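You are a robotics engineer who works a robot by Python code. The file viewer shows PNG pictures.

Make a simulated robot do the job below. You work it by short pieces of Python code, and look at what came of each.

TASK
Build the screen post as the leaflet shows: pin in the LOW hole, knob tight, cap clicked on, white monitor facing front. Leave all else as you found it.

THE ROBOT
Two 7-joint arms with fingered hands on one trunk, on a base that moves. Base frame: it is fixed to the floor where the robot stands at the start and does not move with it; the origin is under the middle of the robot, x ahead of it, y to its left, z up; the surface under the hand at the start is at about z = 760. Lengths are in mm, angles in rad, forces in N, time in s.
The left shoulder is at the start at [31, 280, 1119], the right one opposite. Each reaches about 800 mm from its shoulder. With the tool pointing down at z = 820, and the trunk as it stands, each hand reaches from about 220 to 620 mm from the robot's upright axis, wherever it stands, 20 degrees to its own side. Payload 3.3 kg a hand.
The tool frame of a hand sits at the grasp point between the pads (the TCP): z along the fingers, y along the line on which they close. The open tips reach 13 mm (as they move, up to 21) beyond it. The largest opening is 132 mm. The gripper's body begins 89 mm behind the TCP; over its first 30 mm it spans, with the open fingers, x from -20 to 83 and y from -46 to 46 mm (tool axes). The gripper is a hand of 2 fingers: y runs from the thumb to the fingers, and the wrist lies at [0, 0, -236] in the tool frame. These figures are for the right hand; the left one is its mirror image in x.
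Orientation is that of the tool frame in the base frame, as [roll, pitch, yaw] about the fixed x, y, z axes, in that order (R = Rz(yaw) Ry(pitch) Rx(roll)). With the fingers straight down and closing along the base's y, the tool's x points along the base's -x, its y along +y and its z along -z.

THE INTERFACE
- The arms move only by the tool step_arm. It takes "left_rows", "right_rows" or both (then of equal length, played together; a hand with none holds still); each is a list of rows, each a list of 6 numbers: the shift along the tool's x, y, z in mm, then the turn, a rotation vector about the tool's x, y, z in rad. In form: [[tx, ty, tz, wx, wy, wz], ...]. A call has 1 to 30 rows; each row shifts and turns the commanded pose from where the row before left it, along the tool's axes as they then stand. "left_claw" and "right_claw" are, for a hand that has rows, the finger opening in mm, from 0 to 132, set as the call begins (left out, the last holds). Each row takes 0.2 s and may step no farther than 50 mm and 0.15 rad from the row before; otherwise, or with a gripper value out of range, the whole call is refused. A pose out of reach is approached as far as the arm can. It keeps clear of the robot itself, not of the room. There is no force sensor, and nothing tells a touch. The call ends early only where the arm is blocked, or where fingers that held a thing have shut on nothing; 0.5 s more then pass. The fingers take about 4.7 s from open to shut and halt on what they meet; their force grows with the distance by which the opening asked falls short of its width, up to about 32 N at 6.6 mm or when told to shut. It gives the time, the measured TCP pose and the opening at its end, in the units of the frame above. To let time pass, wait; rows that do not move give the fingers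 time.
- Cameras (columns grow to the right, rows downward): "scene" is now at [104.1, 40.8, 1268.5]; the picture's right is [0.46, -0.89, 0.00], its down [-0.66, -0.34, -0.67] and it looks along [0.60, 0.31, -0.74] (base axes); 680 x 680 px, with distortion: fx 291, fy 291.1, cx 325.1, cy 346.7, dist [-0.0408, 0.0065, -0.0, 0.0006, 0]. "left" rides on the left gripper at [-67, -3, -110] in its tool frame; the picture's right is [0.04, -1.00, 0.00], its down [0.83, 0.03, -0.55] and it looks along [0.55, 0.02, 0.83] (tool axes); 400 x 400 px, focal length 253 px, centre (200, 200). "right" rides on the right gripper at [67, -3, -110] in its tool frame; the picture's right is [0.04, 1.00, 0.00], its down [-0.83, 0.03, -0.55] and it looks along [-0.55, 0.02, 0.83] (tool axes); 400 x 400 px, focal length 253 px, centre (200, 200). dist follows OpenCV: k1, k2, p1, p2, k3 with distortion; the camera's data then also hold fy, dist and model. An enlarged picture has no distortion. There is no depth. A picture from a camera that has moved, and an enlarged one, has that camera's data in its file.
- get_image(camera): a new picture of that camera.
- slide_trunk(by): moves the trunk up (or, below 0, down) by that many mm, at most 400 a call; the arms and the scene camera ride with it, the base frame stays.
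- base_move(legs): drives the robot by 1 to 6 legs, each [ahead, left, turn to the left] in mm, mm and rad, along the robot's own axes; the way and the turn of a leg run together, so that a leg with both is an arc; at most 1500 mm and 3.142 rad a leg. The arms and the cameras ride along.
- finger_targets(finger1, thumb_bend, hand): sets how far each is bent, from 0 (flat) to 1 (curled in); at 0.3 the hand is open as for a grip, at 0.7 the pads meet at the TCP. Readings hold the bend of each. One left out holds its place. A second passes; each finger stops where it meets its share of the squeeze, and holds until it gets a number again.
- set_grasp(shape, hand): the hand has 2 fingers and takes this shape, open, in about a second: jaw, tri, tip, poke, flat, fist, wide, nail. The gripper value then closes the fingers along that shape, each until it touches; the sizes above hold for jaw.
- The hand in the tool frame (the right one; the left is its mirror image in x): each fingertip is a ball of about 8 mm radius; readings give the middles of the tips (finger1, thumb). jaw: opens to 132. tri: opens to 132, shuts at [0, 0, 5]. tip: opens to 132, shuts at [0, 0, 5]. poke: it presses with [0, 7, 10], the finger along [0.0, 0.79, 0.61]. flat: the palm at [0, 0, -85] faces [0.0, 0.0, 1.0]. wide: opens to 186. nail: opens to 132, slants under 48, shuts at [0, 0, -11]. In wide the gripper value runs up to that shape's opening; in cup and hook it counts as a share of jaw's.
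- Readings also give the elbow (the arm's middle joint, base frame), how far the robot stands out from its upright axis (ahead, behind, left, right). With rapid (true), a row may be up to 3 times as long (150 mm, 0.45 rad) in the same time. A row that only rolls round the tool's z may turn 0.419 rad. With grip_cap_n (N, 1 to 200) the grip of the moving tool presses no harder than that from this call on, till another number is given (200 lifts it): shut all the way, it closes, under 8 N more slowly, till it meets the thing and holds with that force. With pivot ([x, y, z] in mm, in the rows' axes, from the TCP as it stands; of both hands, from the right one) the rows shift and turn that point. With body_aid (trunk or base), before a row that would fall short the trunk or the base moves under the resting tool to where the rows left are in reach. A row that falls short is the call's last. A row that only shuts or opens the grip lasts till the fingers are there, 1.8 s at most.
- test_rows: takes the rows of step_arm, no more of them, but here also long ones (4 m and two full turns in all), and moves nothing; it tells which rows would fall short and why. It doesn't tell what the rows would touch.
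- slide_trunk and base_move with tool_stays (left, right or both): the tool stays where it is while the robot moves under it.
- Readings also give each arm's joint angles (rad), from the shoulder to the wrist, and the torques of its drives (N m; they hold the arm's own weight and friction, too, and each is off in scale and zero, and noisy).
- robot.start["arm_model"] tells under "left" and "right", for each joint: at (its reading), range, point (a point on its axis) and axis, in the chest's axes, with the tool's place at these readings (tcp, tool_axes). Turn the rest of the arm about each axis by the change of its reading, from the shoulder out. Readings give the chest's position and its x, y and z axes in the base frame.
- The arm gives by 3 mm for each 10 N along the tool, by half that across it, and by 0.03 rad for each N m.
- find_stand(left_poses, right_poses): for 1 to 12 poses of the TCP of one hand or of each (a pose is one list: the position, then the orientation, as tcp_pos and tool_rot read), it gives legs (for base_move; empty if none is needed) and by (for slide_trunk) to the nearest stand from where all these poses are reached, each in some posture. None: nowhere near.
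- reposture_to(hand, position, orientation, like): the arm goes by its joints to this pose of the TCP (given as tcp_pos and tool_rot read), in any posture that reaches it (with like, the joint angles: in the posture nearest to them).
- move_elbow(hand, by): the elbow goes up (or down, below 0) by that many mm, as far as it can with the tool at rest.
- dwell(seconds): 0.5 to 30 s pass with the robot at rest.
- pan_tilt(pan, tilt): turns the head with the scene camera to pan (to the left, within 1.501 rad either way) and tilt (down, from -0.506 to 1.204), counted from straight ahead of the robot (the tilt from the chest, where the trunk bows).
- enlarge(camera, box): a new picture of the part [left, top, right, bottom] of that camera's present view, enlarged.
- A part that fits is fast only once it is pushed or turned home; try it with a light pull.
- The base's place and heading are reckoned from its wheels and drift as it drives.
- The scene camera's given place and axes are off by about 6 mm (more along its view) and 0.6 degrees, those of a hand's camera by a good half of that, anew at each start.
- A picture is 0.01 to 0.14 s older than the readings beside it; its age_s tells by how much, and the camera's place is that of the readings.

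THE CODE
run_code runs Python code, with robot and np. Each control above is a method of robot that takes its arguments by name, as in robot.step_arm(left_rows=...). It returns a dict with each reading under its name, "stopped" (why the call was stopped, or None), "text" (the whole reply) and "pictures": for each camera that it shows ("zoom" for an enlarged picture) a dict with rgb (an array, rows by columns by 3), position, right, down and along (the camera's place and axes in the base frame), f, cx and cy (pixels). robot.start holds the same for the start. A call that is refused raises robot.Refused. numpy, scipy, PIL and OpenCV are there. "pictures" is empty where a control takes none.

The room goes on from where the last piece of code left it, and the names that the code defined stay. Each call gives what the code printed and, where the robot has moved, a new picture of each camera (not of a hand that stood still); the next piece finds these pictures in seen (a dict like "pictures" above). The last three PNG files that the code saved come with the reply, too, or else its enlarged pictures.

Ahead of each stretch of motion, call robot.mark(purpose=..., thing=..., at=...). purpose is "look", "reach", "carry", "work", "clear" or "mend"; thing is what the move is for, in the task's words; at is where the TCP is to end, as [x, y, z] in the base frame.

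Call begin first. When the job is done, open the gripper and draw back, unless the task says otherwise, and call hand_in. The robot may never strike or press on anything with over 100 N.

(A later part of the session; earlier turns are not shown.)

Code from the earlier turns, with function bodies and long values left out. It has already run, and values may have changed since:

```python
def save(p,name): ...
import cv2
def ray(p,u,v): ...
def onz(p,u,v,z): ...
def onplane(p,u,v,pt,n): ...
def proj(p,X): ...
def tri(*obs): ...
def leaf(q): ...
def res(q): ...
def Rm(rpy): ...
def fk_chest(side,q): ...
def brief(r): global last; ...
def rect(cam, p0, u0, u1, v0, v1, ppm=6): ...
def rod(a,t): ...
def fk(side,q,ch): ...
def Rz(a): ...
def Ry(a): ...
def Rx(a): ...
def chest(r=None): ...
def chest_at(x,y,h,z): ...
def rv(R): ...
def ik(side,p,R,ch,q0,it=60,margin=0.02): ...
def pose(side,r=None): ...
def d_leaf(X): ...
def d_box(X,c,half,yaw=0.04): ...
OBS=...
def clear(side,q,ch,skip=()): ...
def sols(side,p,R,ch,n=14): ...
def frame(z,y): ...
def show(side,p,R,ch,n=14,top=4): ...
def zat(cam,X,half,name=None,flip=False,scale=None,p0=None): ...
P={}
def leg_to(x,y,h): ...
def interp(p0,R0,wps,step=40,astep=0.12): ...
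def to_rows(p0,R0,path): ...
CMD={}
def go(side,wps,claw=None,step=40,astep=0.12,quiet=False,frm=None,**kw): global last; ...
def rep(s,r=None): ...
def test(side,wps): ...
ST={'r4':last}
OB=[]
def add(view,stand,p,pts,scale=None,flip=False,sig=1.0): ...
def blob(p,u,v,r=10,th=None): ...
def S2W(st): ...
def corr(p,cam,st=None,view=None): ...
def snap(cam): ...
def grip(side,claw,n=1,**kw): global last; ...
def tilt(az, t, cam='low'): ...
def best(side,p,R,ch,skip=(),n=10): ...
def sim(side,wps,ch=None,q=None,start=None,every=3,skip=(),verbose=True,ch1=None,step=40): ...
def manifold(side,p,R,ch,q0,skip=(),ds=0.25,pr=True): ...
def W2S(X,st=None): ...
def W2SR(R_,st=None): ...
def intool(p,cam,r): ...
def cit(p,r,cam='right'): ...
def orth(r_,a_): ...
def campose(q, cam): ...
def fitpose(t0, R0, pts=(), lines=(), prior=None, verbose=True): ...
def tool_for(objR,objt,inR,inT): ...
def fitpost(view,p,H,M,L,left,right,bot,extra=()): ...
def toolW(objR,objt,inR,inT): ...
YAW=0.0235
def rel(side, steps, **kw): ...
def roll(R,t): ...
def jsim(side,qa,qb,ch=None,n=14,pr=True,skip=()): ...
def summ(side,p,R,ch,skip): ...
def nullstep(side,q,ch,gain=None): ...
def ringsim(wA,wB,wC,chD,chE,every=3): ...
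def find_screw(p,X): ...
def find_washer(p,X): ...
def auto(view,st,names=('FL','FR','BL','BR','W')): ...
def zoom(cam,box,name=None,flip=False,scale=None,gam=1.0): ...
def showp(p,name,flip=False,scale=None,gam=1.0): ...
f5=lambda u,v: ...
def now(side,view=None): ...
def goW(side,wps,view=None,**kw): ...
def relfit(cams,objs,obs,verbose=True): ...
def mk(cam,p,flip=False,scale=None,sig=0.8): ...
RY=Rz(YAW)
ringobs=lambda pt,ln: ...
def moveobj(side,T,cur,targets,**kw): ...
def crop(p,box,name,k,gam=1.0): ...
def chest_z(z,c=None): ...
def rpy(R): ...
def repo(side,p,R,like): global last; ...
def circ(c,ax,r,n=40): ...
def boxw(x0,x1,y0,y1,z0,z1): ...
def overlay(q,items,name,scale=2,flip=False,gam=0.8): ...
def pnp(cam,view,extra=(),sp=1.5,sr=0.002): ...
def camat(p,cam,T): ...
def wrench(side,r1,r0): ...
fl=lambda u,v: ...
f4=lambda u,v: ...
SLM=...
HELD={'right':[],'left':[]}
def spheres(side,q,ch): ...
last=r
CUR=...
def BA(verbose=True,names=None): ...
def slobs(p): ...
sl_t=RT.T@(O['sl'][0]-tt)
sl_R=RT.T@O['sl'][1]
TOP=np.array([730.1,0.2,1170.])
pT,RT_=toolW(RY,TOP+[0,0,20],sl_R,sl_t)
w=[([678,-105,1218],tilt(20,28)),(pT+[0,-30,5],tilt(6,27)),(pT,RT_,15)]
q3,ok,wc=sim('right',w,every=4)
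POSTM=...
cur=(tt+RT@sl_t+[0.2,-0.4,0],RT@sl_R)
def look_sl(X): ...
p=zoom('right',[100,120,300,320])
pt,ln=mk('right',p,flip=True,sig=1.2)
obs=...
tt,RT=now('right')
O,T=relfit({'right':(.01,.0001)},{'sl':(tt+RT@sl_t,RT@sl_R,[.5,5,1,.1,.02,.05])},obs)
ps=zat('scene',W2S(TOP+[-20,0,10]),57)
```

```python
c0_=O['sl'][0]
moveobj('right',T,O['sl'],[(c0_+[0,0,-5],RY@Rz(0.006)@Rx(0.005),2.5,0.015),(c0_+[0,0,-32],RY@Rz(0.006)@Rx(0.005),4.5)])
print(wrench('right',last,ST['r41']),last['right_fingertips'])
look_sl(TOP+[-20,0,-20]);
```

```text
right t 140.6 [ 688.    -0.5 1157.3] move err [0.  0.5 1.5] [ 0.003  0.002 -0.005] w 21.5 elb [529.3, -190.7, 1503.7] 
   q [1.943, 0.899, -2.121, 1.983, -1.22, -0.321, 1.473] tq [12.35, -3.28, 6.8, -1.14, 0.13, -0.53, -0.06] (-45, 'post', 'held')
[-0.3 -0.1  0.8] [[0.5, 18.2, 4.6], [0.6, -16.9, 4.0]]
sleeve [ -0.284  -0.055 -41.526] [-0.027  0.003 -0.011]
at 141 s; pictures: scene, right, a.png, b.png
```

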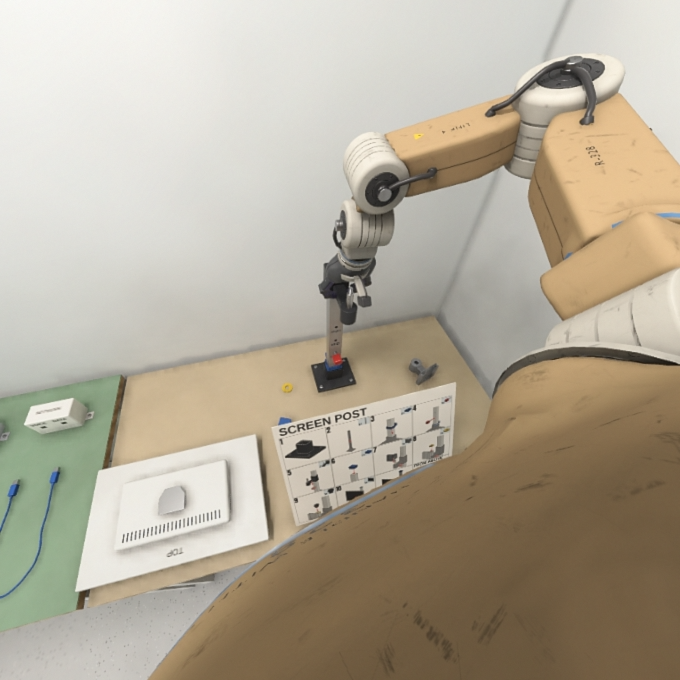

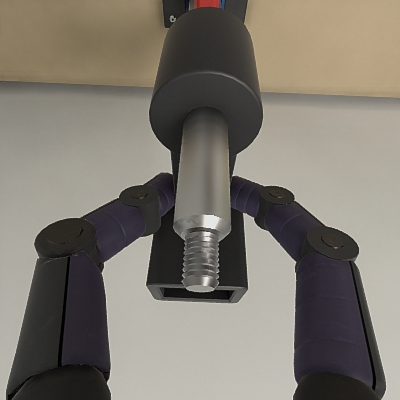

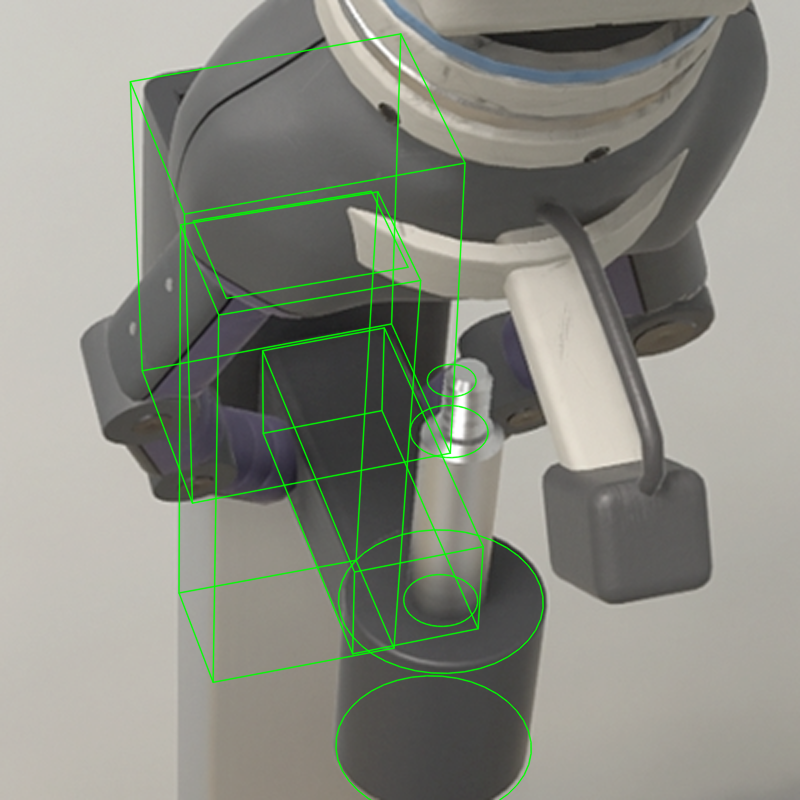

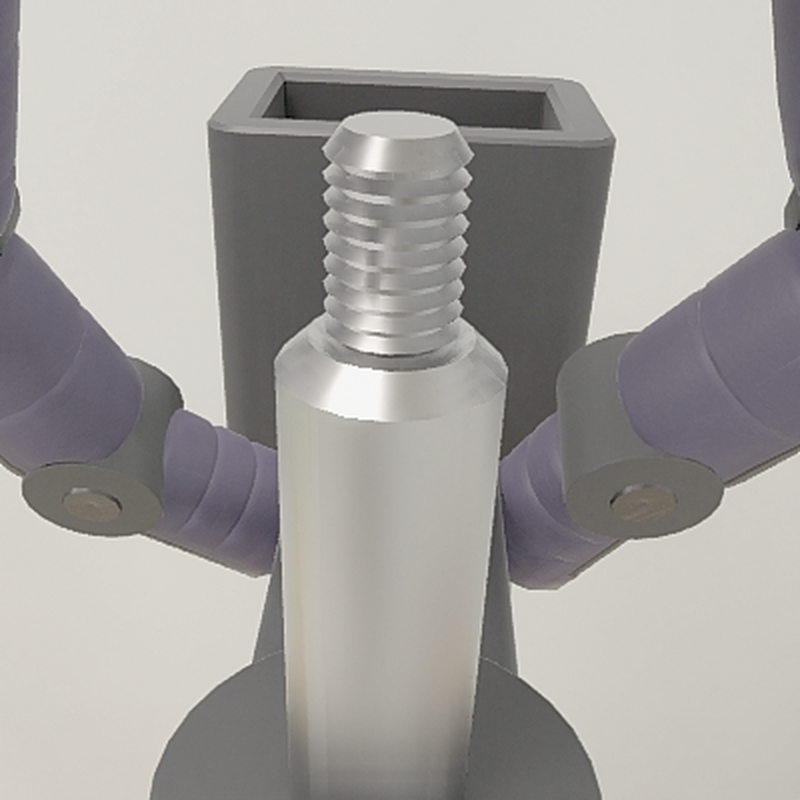

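```python
rel('right',[([0,0,-40],10),([0,0,-110],18)]); print(wrench('right',last,ST['r41']),last['right_fingertips'])
if abs(wrench('right',last,ST['r41'])).max()<5 and abs(last['right_tcp_pos'][2]-CMD['right'][0][2])<3.5:
    rel('right',[([0,0,-96],16)]); print(wrench('right',last,ST['r41']),last['right_fingertips'])
ST['r43']=last
look_sl([700,0,930]);
```

```text
right t 142.8 [ 689.2    0.1 1046.7] [-3.125, 0.428, -3.112] err [ 1.5  0.2 -2. ] [0.    0.    0.002] w 21.6 elb [539.4, -171.0, 1436.6] 
   q [1.613, 0.853, -2.147, 1.81, -0.946, -0.518, 1.33] tq [13.45, -0.34, 6.47, -0.48, 0.3, -0.54, -0.15] chest [124.5, 162.2, 1442.2] (-46, 'post', 'held')
[-0.8  0.1  2.1] [[0.5, 18.2, 4.6], [0.6, -16.9, 4.0]]
right t 144.3 [687.8  -1.5 953. ] [-3.125, 0.428, -3.112] err [-1.4 -1.6  2.3] [0. 0. 0.] w 21.6 elb [538.1, -152.4, 1374.1] 
   q [1.311, 0.764, -2.122, 1.536, -0.668, -0.565, 1.14] tq [12.79, 0.85, 5.54, -0.9, 0.4, -0.48, -0.13] chest [123.8, 161.6, 1446.3] (-46, 'post', 'held')
[ 1.2  0.2 -1.8] [[0.5, 18.2, 4.6], [0.6, -16.9, 4.0]]
sleeve [   0.545   -0.105 -247.562] [-0.027  0.004 -0.009]
at 144 s; pictures: scene, right, a.png, b.png
```

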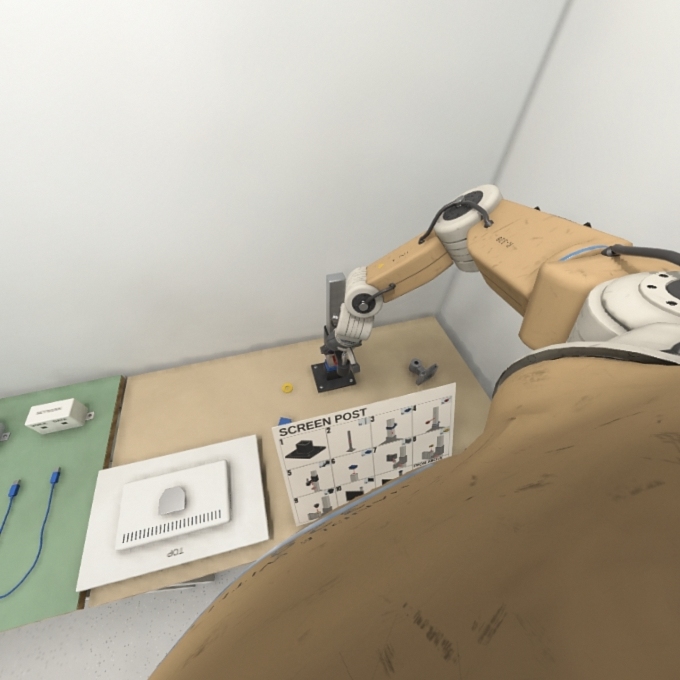

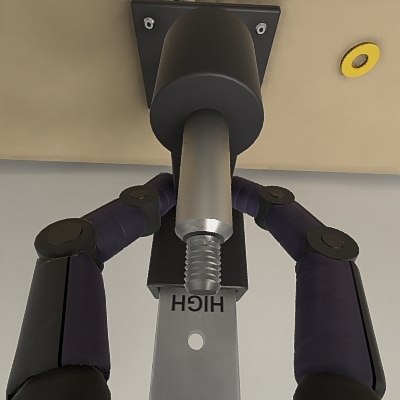

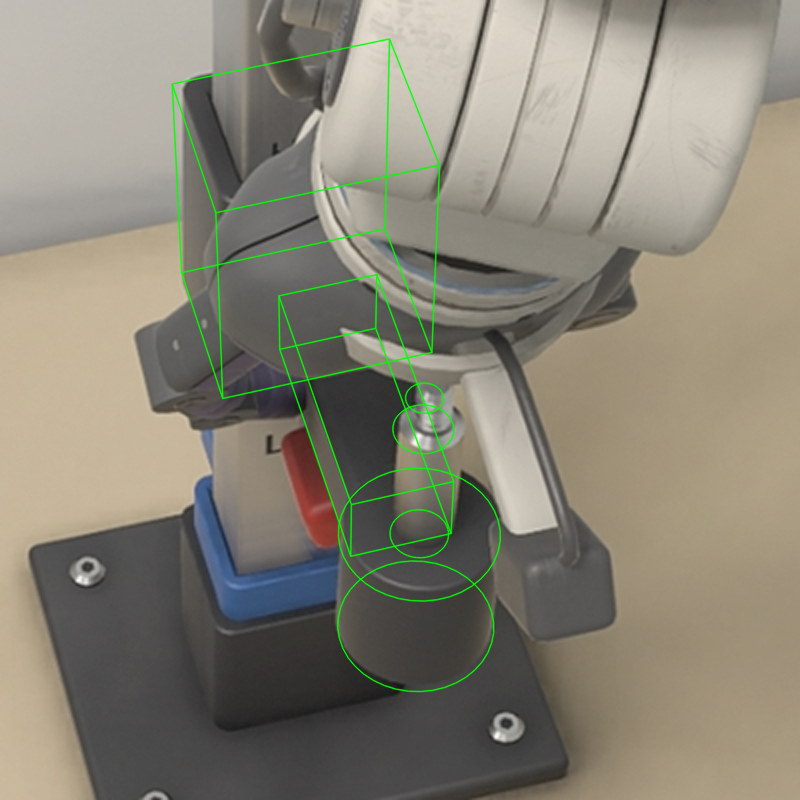

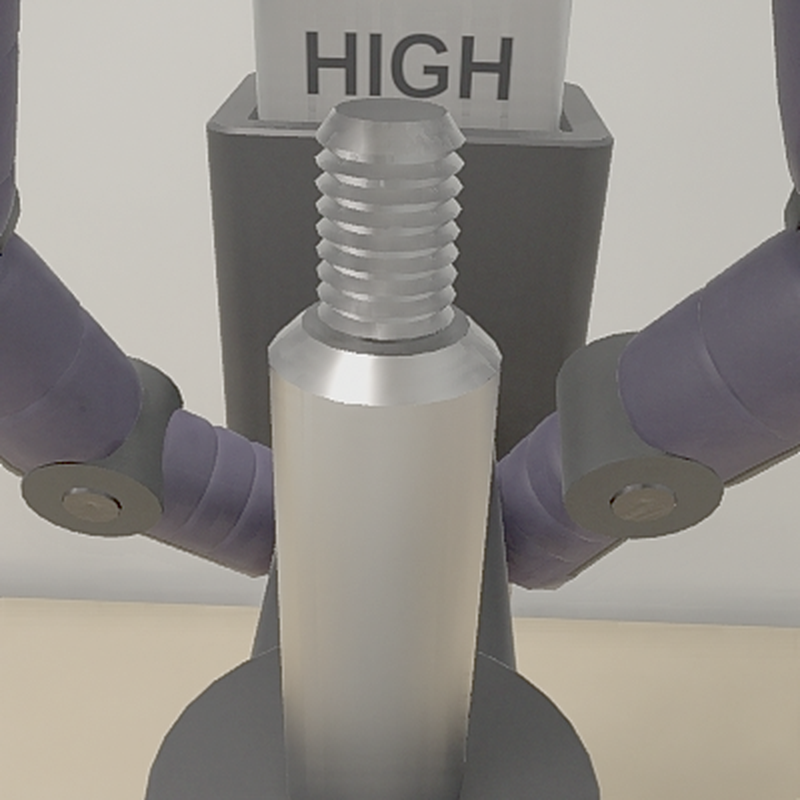

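```python
rel('right',[([0,0,-9],4.5),([0,0,-15],2)]); print(wrench('right',last,ST['r43']),last['right_fingertips'])
look_sl([700,0,930]);
qa=corr(P['r9_cap'],'right',1,'r9'); qb=corr(P['r16_cap'],'right',2,'r16'); qc=corr(P['r4_cap'],'right',1,'r4')
def isect(a,b,c,d):
    a,b,c,d=map(np.array,(a,b,c,d)); s=np.linalg.solve(np.array([b-a,c-d],float).T,c-a); return a+(b-a)*s[0]
ca=isect((240,322),(541,543),(462,289),(328,571))/2; cb_=isect((354,561),(474,785),(478,581),(349,764))/2; cc=400-isect((178,378),(212,572),(303,463),(85,486))/2
CAPC,e=tri((qa,*ca),(qb,*cb_),(qc,*cc)); print(CAPC,e)
for q,cs in [(qa,[(240,322),(462,289),(541,543),(328,571)]),(qb,[(354,561),(478,581),(474,785),(349,764)])]:
    c=[onz(q,u/2,v/2,CAPC[2]) for u,v in cs]; print([np.linalg.norm(c[i]-c[i-1]).round(1) for i in range(4)],np.degrees(np.arctan2(*(c[2]+c[3]-c[0]-c[1])[[1,0]])),np.degrees(np.arctan2(*(c[0]+c[3]-c[2]-c[1])[[1,0]])))
```

```text
right t 145.6 [687.8   0.8 939.3] [-3.126, 0.427, -3.113] err [0.  2.3 1.3] [ 0.001  0.001 -0.001] w 22.3 elb [534.0, -146.2, 1366.5] 
   q [1.272, 0.744, -2.126, 1.487, -0.625, -0.56, 1.119] tq [10.13, 0.59, 4.27, -0.87, 0.46, -0.16, -0.15] chest [123.0, 160.6, 1445.5] (-46, 'post', 'held')
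[ 2.6  0.8 -8.9] [[0.5, 18.2, 4.6], [0.6, -16.9, 4.0]]
sleeve [  -1.465    0.295 -259.741] [-0.026  0.001 -0.01 ]
[583.867 185.931 776.211] [0.7, 0.3, 1.0]
[np.float64(47.3), np.float64(35.4), np.float64(46.6), np.float64(34.6)] 154.9900907655969 65.158449151321
[np.float64(48.0), np.float64(35.6), np.float64(47.0), np.float64(35.7)] 155.5731056744048 65.67401277942355
at 146 s; pictures: scene, right, a.png, b.png
```

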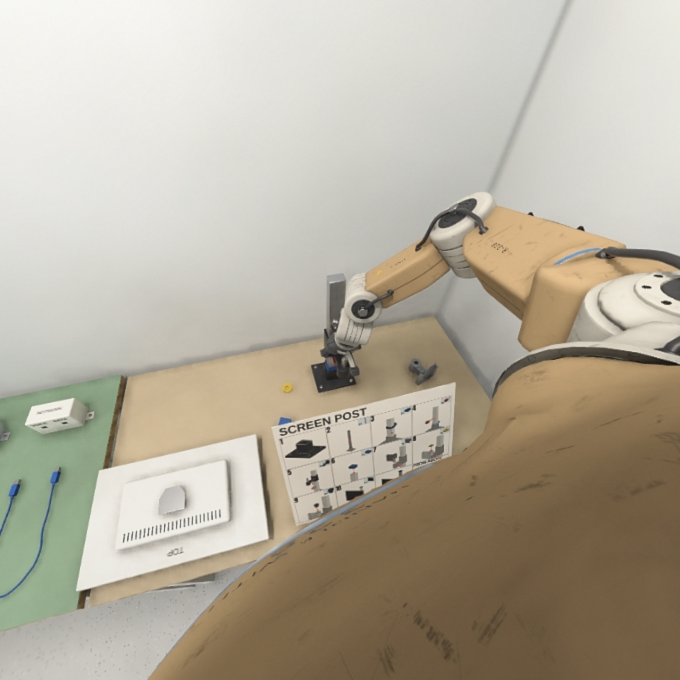

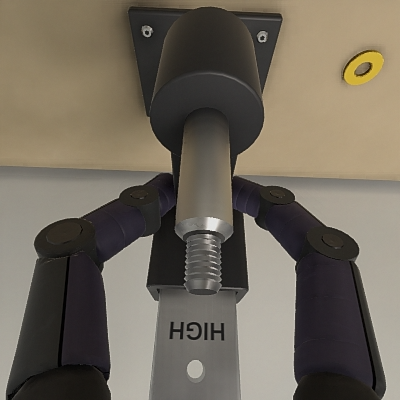

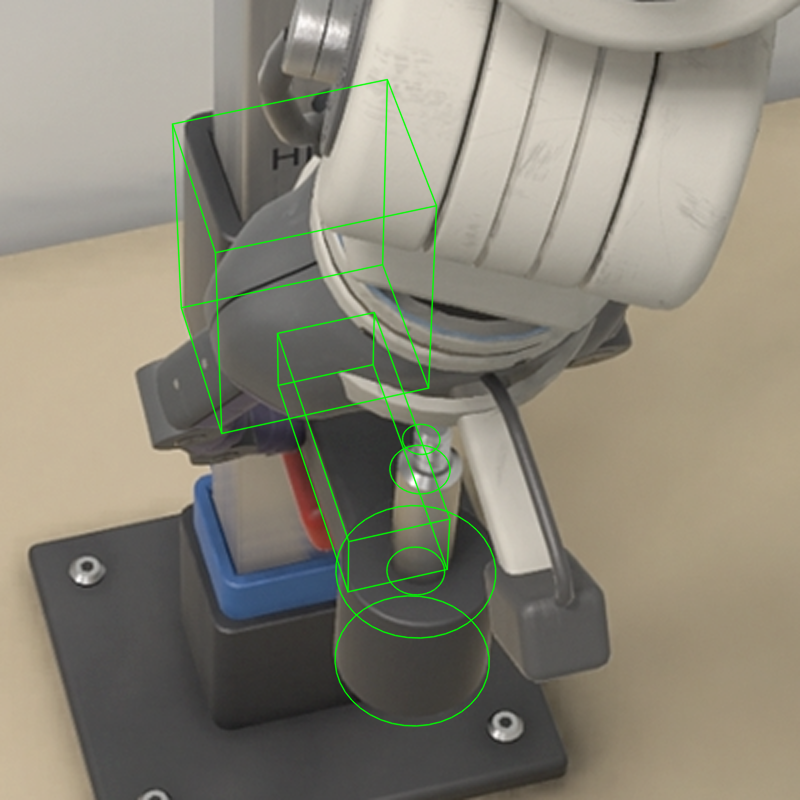

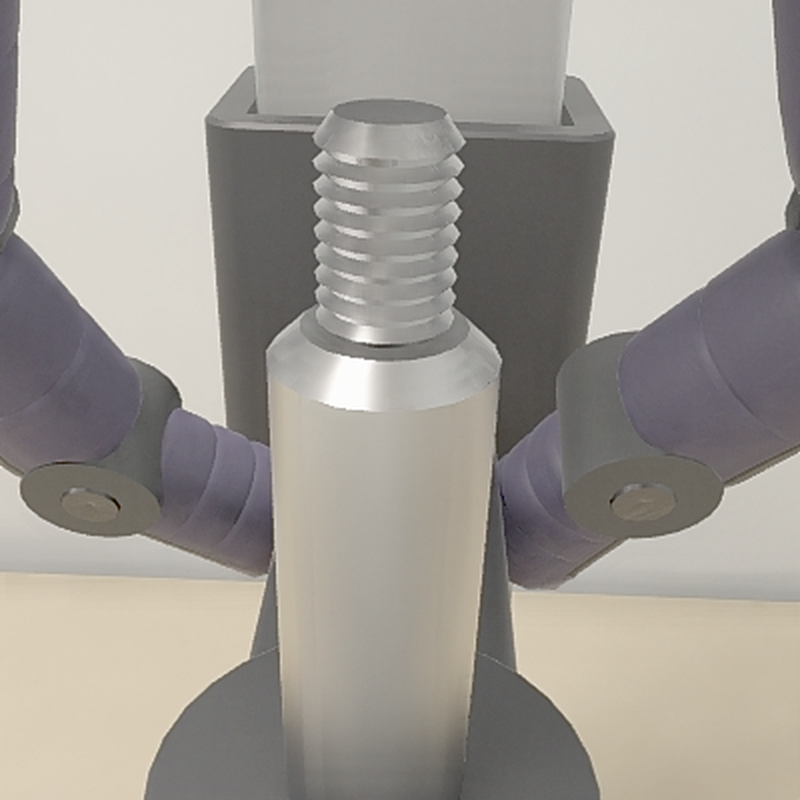

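```python
HELD['right']=[]; FING=[0]
OBS['slider']=lambda X:d_box(X,[683,-1,955],[68,27,44],YAW)
q=corr(seen['right'],'right',CUR) 
OBS['strut']=lambda X:np.maximum(d_box(X,[440,-10,870],[75,175,110],0.03),((X[:,0]-512)*0.96+(X[:,2]-762)*0.28))
for name,azp,azt,t in [('A0',65,1.3,0),('A10',65,1.3,10),('A15',65,1.3,15),('B10',155,91.3,10),('B20',155,91.3,20),('B28',155,91.3,28),('C20',-115,1.3,20)]:
    print(f'{name:4s} pick',' '.join(summ('right',[584,186,774],tilt(azp,t),chest_z(z),()) for z in (1220,1270,1320,1370)),'| top',summ('right',[728,0,1205],tilt(azt,t),chest_z(1445),()))
```

```text
A0   pick   53.. 53/0.4  -48.. 53/0.4  -31.. 53/0.4   -2.. 49/0.4 | top  121..121/0.1
A10  pick   13.. 41/0.5  -47.. 41/0.6  -44.. 41/0.6  -28.. 41/0.6 | top  119..119/0.2
A15  pick  -14.. 36/0.6  -45.. 36/0.7  -44.. 36/0.7  -34.. 36/0.7 | top  118..118/0.2
B10  pick   51.. 80/0.4  -41.. -8/0.3   67.. 76/0.3       -       | top  119..119/0.2
B20  pick  -42.. -7/0.2   52.. 71/0.3       -             -       | top  116..116/0.3
B28  pick  -48..-16/0.2       -             -             -       | top  112..112/0.4
C20  pick  -42.. 29/0.2       -             -             -       | top  116..117/0.2
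at 146 s; pictures: none, as the robot has not moved
```

```python
FING=[56]; Rc=tilt(155.3,8); Gc=np.array([583.9,185.9,769.3])-Rc[:,2]*5; p_,R_=pose('right')
wA=[([684,0,1020],R_,20),([655,110,1060],tilt(45,12)),([615,170,1030],tilt(110,5))]
q1,ok,wc=sim('right',wA,every=3)
chC=chest_z(1310)
q2,ok,wc=sim('right',[(Gc+[0,0,60],Rc),(Gc,Rc),(Gc+[0,0,60],Rc)],ch=chC,q=q1,every=2)
q3,ok,wc=sim('right',[([650,120,1180],tilt(120,10)),([715,20,1225],tilt(95,10)),([729,0,1205],tilt(91.3,8)),([729,0,1172],tilt(91.3,8))],ch=chest_z(1445),q=q2,every=2)
```

```text
0 [686.  -3. 956.] True [ 1.31  0.77 -2.11  1.54 -0.68 -0.57  1.14] elb [ 539. -155. 1374.] (-5, 'slider', 'fing')
3 [ 684.   -1. 1004.] True [ 1.43  0.82 -2.08  1.69 -0.85 -0.57  1.23] elb [ 541. -167. 1402.] (-3, 'slider', 'fing')
6 [ 676.   31. 1031.] True [ 1.52  0.8  -2.06  1.73 -0.91 -0.45  1.08] elb [ 546. -160. 1422.] (17, 'slider', 'fing')
9 [ 663.   79. 1049.] True [ 1.59  0.71 -2.06  1.66 -0.93 -0.24  0.81] elb [ 552. -133. 1437.] (22, 'post', 'fing')
12 [ 651.  116. 1057.] True [ 1.62  0.6  -2.07  1.55 -0.93 -0.05  0.52] elb [ 556. -100. 1446.] (53, 'post', 'fing')
15 [ 639.  134. 1048.] True [ 1.63  0.51 -2.13  1.48 -0.9   0.04  0.21] elb [ 556.  -76. 1446.] (83, 'post', 'palm')
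18 [ 627.  152. 1039.] True [ 1.63  0.41 -2.19  1.4  -0.87  0.15 -0.08] elb [ 554.  -46. 1446.] (77, 'post', 'cam')
21 [ 615.  170. 1030.] True [ 1.63  0.28 -2.27  1.3  -0.84  0.26 -0.36] elb [ 547.  -11. 1445.] (79, 'post', 'cam')
worst (-5, 'slider', 'fing') n 22
0 [610. 172. 884.] True [ 1.62  0.26 -2.3   1.28 -0.8   0.28 -0.46] elb [ 546.   -5. 1303.] (50, 'slider', 'cam')
2 [601. 176. 867.] True [ 1.59  0.22 -2.35  1.23 -0.74  0.32 -0.66] elb [ 542.    6. 1294.] (63, 'slider', 'cam')
4 [593. 181. 851.] True [ 1.55  0.17 -2.38  1.17 -0.71  0.36 -0.88] elb [ 537.   17. 1281.] (68, 'strut', 'fing')
6 [585. 186. 834.] True [ 1.5   0.12 -2.41  1.09 -0.7   0.4  -1.1 ] elb [ 531.   29. 1266.] (55, 'table', 'fing')
8 [585. 186. 774.] True [ 1.29  0.03 -2.42  0.77 -0.67  0.46 -1.21] elb [ 505.   46. 1207.] (-5, 'table', 'fing')
10 [585. 186. 834.] True [ 1.46  0.15 -2.29  1.06 -0.81  0.36 -1.2 ] elb [ 531.   24. 1257.] (55, 'table', 'fing')
worst (-5, 'table', 'fing') n 11
0 [ 597.  175. 1006.] True [ 1.54  0.24 -2.23  1.17 -0.86  0.34 -1.11] elb [ 542.    0. 1419.] (90, 'leaf', 'fing')
2 [ 618.  153. 1076.] True [ 1.69  0.39 -2.15  1.33 -0.98  0.36 -0.95] elb [ 552.  -42. 1463.] (57, 'post', 'cam')
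4 [ 639.  131. 1145.] True [ 1.84  0.5  -2.1   1.38 -1.1   0.42 -0.82] elb [ 551.  -75. 1502.] (64, 'post', 'cam')
6 [ 666.   95. 1191.] True [ 1.94  0.6  -2.09  1.36 -1.19  0.48 -0.74] elb [ 545. -105. 1524.] (80, 'post', 'fing')
8 [ 699.   45. 1214.] True [ 2.    0.68 -2.13  1.27 -1.26  0.51 -0.71] elb [ 540. -131. 1531.] (38, 'post', 'fing')
10 [ 729.    0. 1205.] True [ 1.99  0.69 -2.23  1.13 -1.24  0.54 -0.69] elb [ 540. -135. 1527.] (25, 'post', 'fing')
11 [ 729.    0. 1172.] True [ 1.92  0.7  -2.22  1.15 -1.17  0.5  -0.66] elb [ 544. -137. 1510.] (10, 'post', 'fing')
worst (10, 'post', 'fing') n 12
at 146 s; pictures: none, as the robot has not moved
```

```python
robot.mark(purpose="clear", thing="arm with sleeve", at=[684,0,1020])
grip('right',54)
goW('right',[([684,0,1025],R_,20)])
ST['r44']=last; P['r44']=zoom('right',[110,0,290,180],'a.png',True,2,.6)
robot.mark(purpose="reach", thing="cap", at=W2S(Gc).tolist())
goW('right',wA[1:],astep=0.14)
P['s45']=zat('scene',W2S([690,0,930]),57,'b.png'); auto('s45',4)
r=robot.slide_trunk(by=-135); last=r
goW('right',[(Gc+[0,0,50],Rc)],astep=0.14)
ST['r46']=last; P['r46']=zoom('right',[130,70,270,210])
CAPM=boxw(-18,18,-24,24,13,16)+boxw(-16.5,16.5,-22.5,22.5,0,13); CAP0=(np.array([583.9,185.9,760]),Rz(np.radians(65.3)))
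overlay(corr(P['r46'],'right',CUR),[(CAP0,CAPM)],'c.png',flip=True); showp(P['r44'],'a.png',True,2,.6); showp(P['s45'],'b.png')
```

```text
stop None w 53.9 [[0.7, 33.9, 4.3], [-0.5, -36.4, 4.8]] [0.54, 0.53]
right t 148.4 [ 683.9    1.9 1024.7] err [-0.1  1.9 -0.3] [-0.004 -0.002  0.005] w 54.2 elb [540.2, -173.5, 1417.4] 
   q [1.491, 0.857, -2.066, 1.765, -0.92, -0.572, 1.265] tq [10.76, -0.24, 5.52, -0.16, 0.0, -0.16, -0.06] chest z 1445.5 (13, 'slider', 'fing')
right t 152.4 [ 615.   167.9 1032.7] err [-0.  -2.1  2.7] [ 0.     0.005 -0.003] w 54.2 elb [548.0, -23.0, 1446.6] 
   q [1.618, 0.328, -2.201, 1.335, -0.892, 0.216, -0.396] tq [14.24, -0.08, 4.72, -1.69, 0.13, 0.06, -0.13] chest z 1445.6 (76, 'post', 'cam')
s45 found (mm off) {'FL': array([-0.6, -0.6]), 'FR': array([-0.6, -0.5]), 'BL': array([-0.5, -0.7]), 'BR': array([ 5.2, -3.7]), 'W': array([-0.8, -0.1])}
right t 156.2 [586.4 184.3 823.6] err [ 1.9 -1.4 -0.6] [-0.001 -0.003  0.006] w 54.2 elb [530.0, 13.9, 1234.2] 
   q [1.363, 0.197, -2.075, 1.009, -0.965, 0.229, -1.36] tq [14.97, -0.17, 4.09, -1.22, 0.05, 0.06, -0.09] chest z 1308.3 (46, 'table', 'fing')
at 156 s; pictures: scene, right, left, c.png, a.png, b.png
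```

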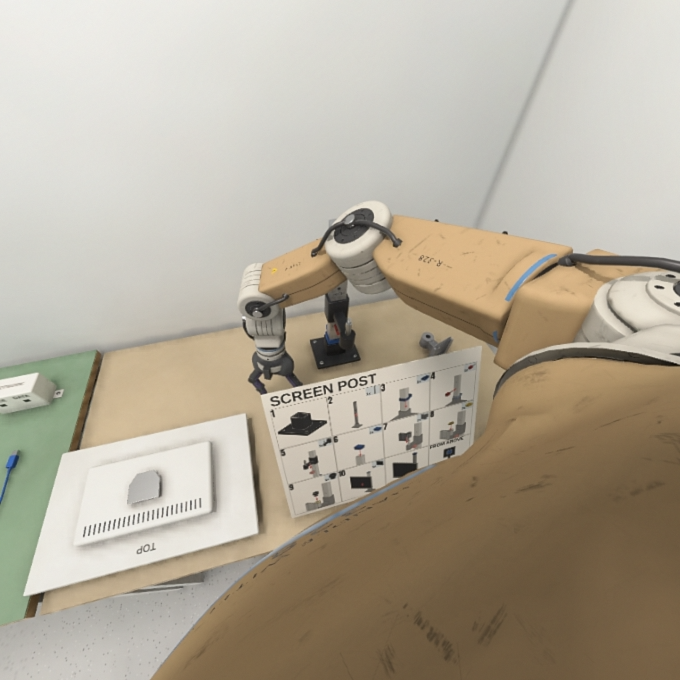

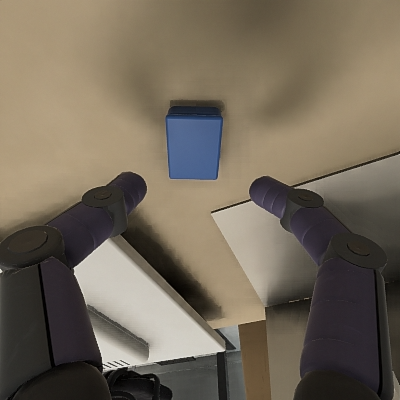

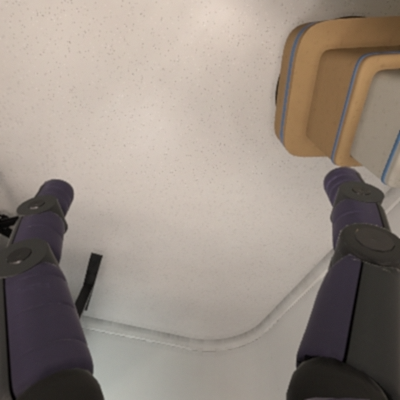

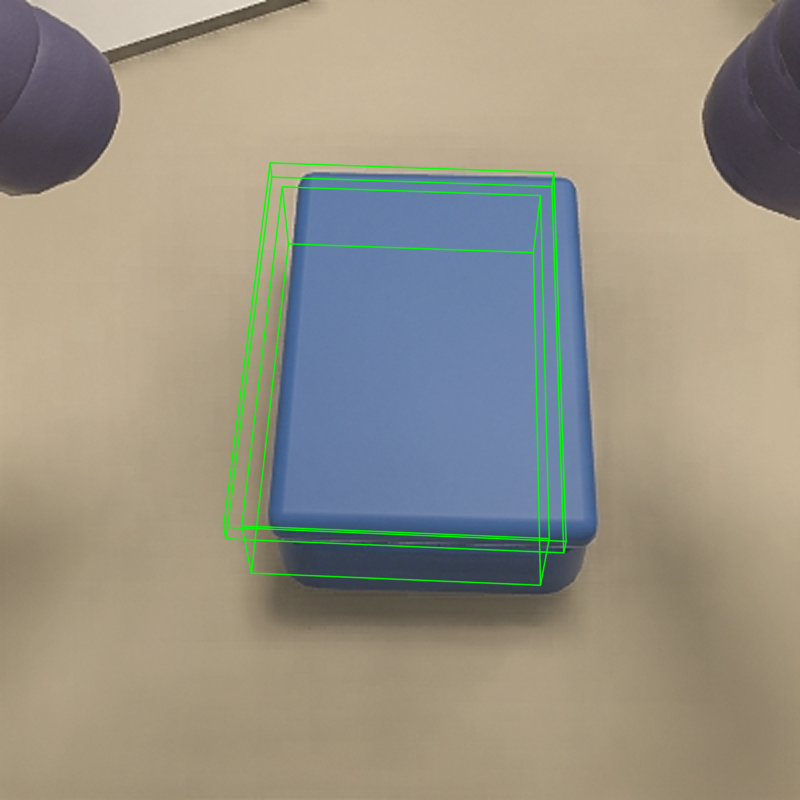

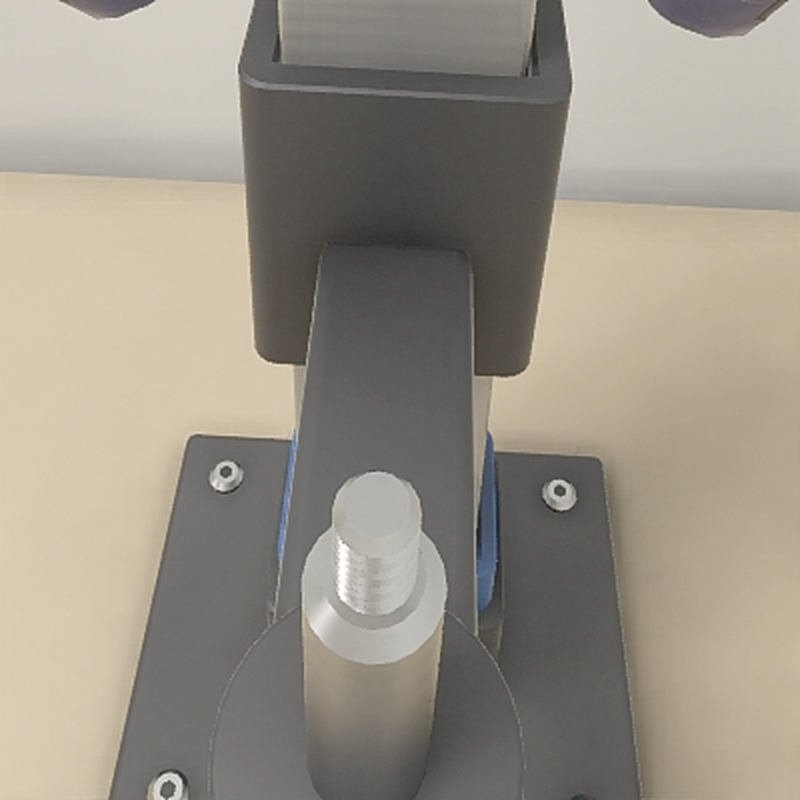

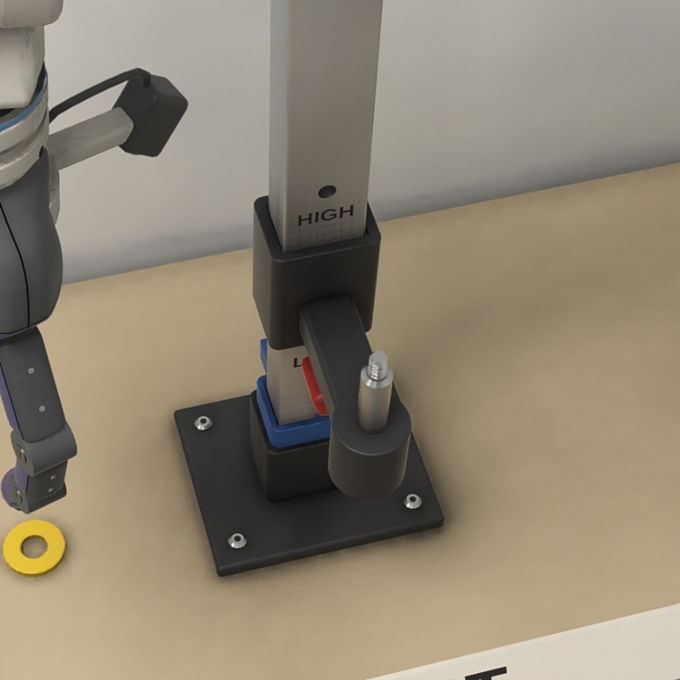

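```python
OB[:]=[o for o in OB if not(o[0]=='s45' and o[4]=='BR')]
add('s45',4,P['s45'],dict(pv=(379,357.5))); add('r44',4,P['r44'],dict(pv=(378,504),BL=(225.5,472),BR=(560.5,491),FL=(168,788)),flip=True)
pt,ln=mk('right',P['r46'],flip=True)
CAPM=boxw(-17.7,17.7,-23.7,23.7,13,16)+boxw(-16.5,16.5,-22.5,22.5,0,13)
obs=ln('cap',[-17.7,-9,14.7],[-17.7,9,14.7],(296,195),(269,510))+ln('cap',[17.7,-9,14.7],[17.7,9,14.7],(578,200),(598,520))+ln('cap',[-9,23.3,15.6],[9,23.3,15.6],(320,172),(555,177))+ln('cap',[-9,-22.5,0],[9,-22.5,0],(320,587),(540,592))+ln('cap',[-9,-23.5,13.5],[9,-23.5,13.5],(300,538),(570,545))
O,T=relfit({'right':(.01,.0001)},{'cap':(CAP0[0],CAP0[1],[6,6,.8,.002,.002,.05])},obs)
CAP1=O['cap']; caz=np.degrees(rv(CAP1[1])[2])+90; Rc=tilt(caz,8); Gc=CAP1[0]+[0,0,9.0]-Rc[:,2]*5; print(Gc,caz)
goW('right',[(Gc+[0,0,14],Rc,20),(Gc,Rc,7)],claw=50)
ST['r47']=last; P['r47']=zoom('right',[120,110,280,270]); overlay(corr(P['r47'],'right',CUR),[(CAP1,CAPM)],'c.png',flip=True)
```

```text
big res [(6, ('right', 'cap', 'l', [3.9])), (7, ('right', 'cap', 'l', [3.5]))] rms 1.88
 cam right [-0. -0. -0.  0.  0.  0.]
 obj cap [585.95 188.99 760.6 ] rot [-0.    -0.     1.156] sd [0.267 0.157 0.481 0.002 0.002 0.004]
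[586.587 188.707 774.552] 156.24842965330194
right t 158.0 [585.2 189.4 774.7] err [-1.3  0.7  0.1] [ 0.003  0.    -0.005] w 49.7 elb [506.0, 41.2, 1195.2] 
   q [1.232, 0.068, -2.162, 0.714, -0.876, 0.332, -1.44] tq [14.81, -0.64, 3.28, -1.48, -0.05, 0.02, -0.06] chest z 1308.4 (-3, 'table', 'fing')
at 158 s; pictures: scene, right, c.png
```

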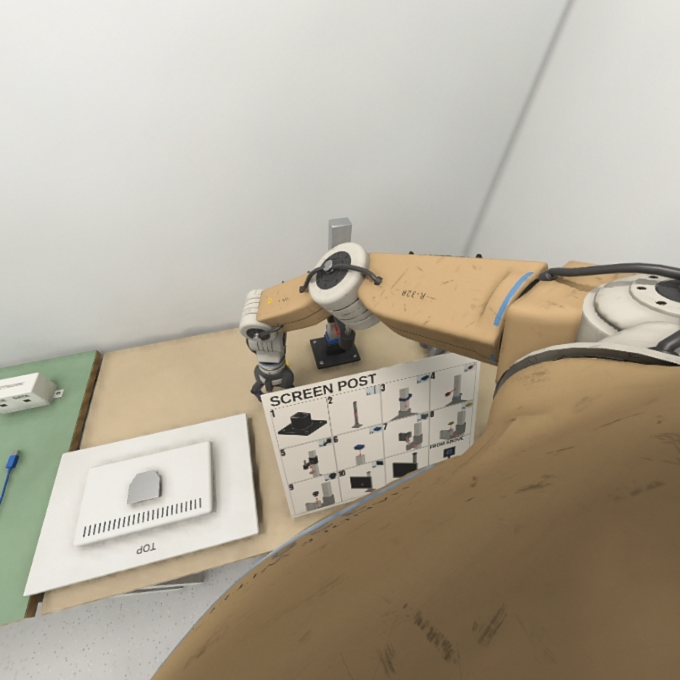

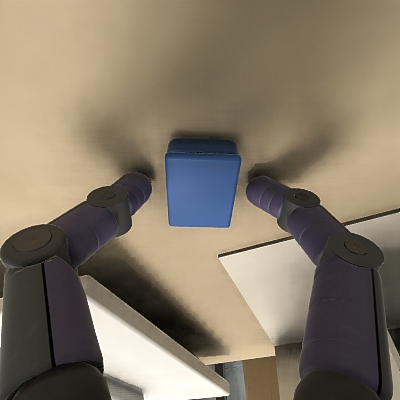

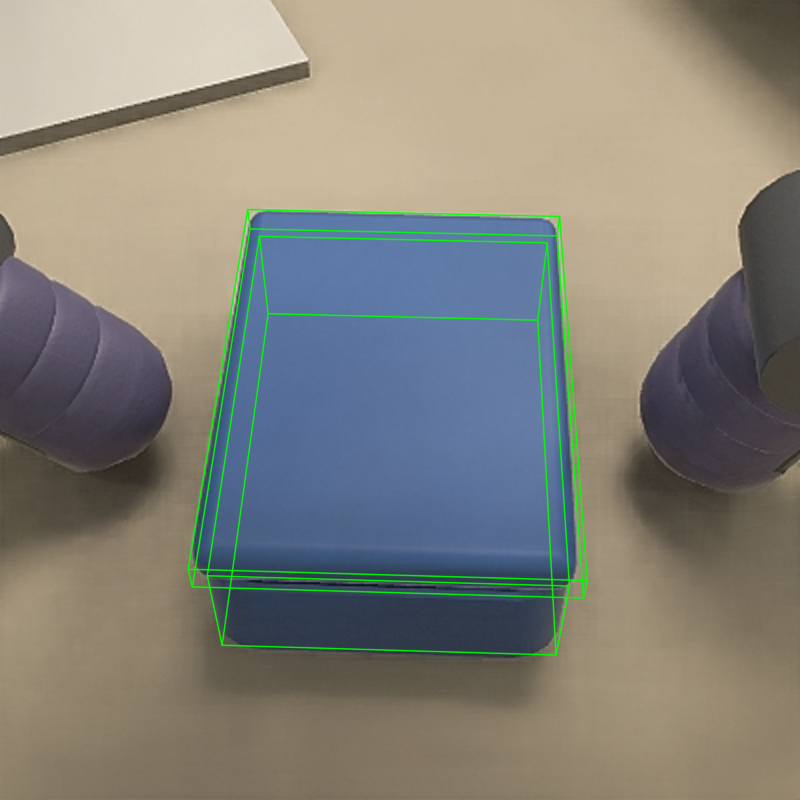

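```python
grip('right',0,grip_cap_n=10)
robot.mark(purpose="carry", thing="cap", at=[729,0,1178])
rel('right',[([0,0,16],8),([0,0,60],22)])
P['r48']=zoom('right',[120,110,280,270],'a.png',True,2,.8); print(last['right_fingertips'])
if 24<last['right_gripper_width']<38:
    r=robot.slide_trunk(by=135); last=r
    t47,R47=campose(corr(P['r47'],'right',CUR),'right'); cap_t=R47.T@(CAP1[0]-t47); cap_R=R47.T@CAP1[1]; cap_t[1]=0; print(cap_t)
    pT,RT_=toolW(RY,TOP+[0,0,22],cap_R,cap_t); FING=[30]
    w=[([650,120,1180],tilt(120,10)),([718,22,1222],tilt(95,10)),(pT,RT_,15)]
    q3,ok,wc=sim('right',w,verbose=False); print(ok,wc)
    if ok:
        goW('right',w,astep=0.13); ST['r49']=last
        P['r49']=zoom('right',[120,80,280,240],'b.png',True,2,.8)
        P['s49']=crop(zat('scene',W2S(TOP+[0,0,10]),57),[205,205,470,470],'c.png',3,.8)
```

```text
stop None w 32.2 [[-0.4, 22.8, 5.1], [-0.1, -23.0, 3.9]] [0.61, 0.6]
right t 160.8 [584.1 190.4 835.7] [-3.141, 0.14, -0.411] err [ 0.4  1.5 -0.3] [-0.    -0.001  0.   ] w 31.6 elb [533.6, 14.3, 1241.2] 
   q [1.386, 0.199, -2.058, 1.026, -0.988, 0.232, -1.358] tq [14.18, -1.17, 4.13, -1.34, -0.05, 0.13, -0.13] chest [125.1, 163.1, 1308.3] (53, 'monitor', 'fing')
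[[-0.4, 22.8, 5.1], [-0.1, -23.0, 3.9]]
[ 2.805  0.    13.838]
True (20, 'post', 'fing')
right t 166.5 [ 730.6    1.6 1208.2] err [0.5 0.6 2.1] [-0.005 -0.002 -0.001] w 31.6 elb [538.9, -138.3, 1527.1] 
   q [1.974, 0.721, -2.135, 1.14, -1.316, 0.48, -0.721] tq [13.37, -3.06, 5.18, -2.23, 0.18, 0.0, -0.08] chest z 1445.5 (24, 'post', 'fing')
at 167 s; pictures: scene, right, left, a.png, b.png, c.png
```

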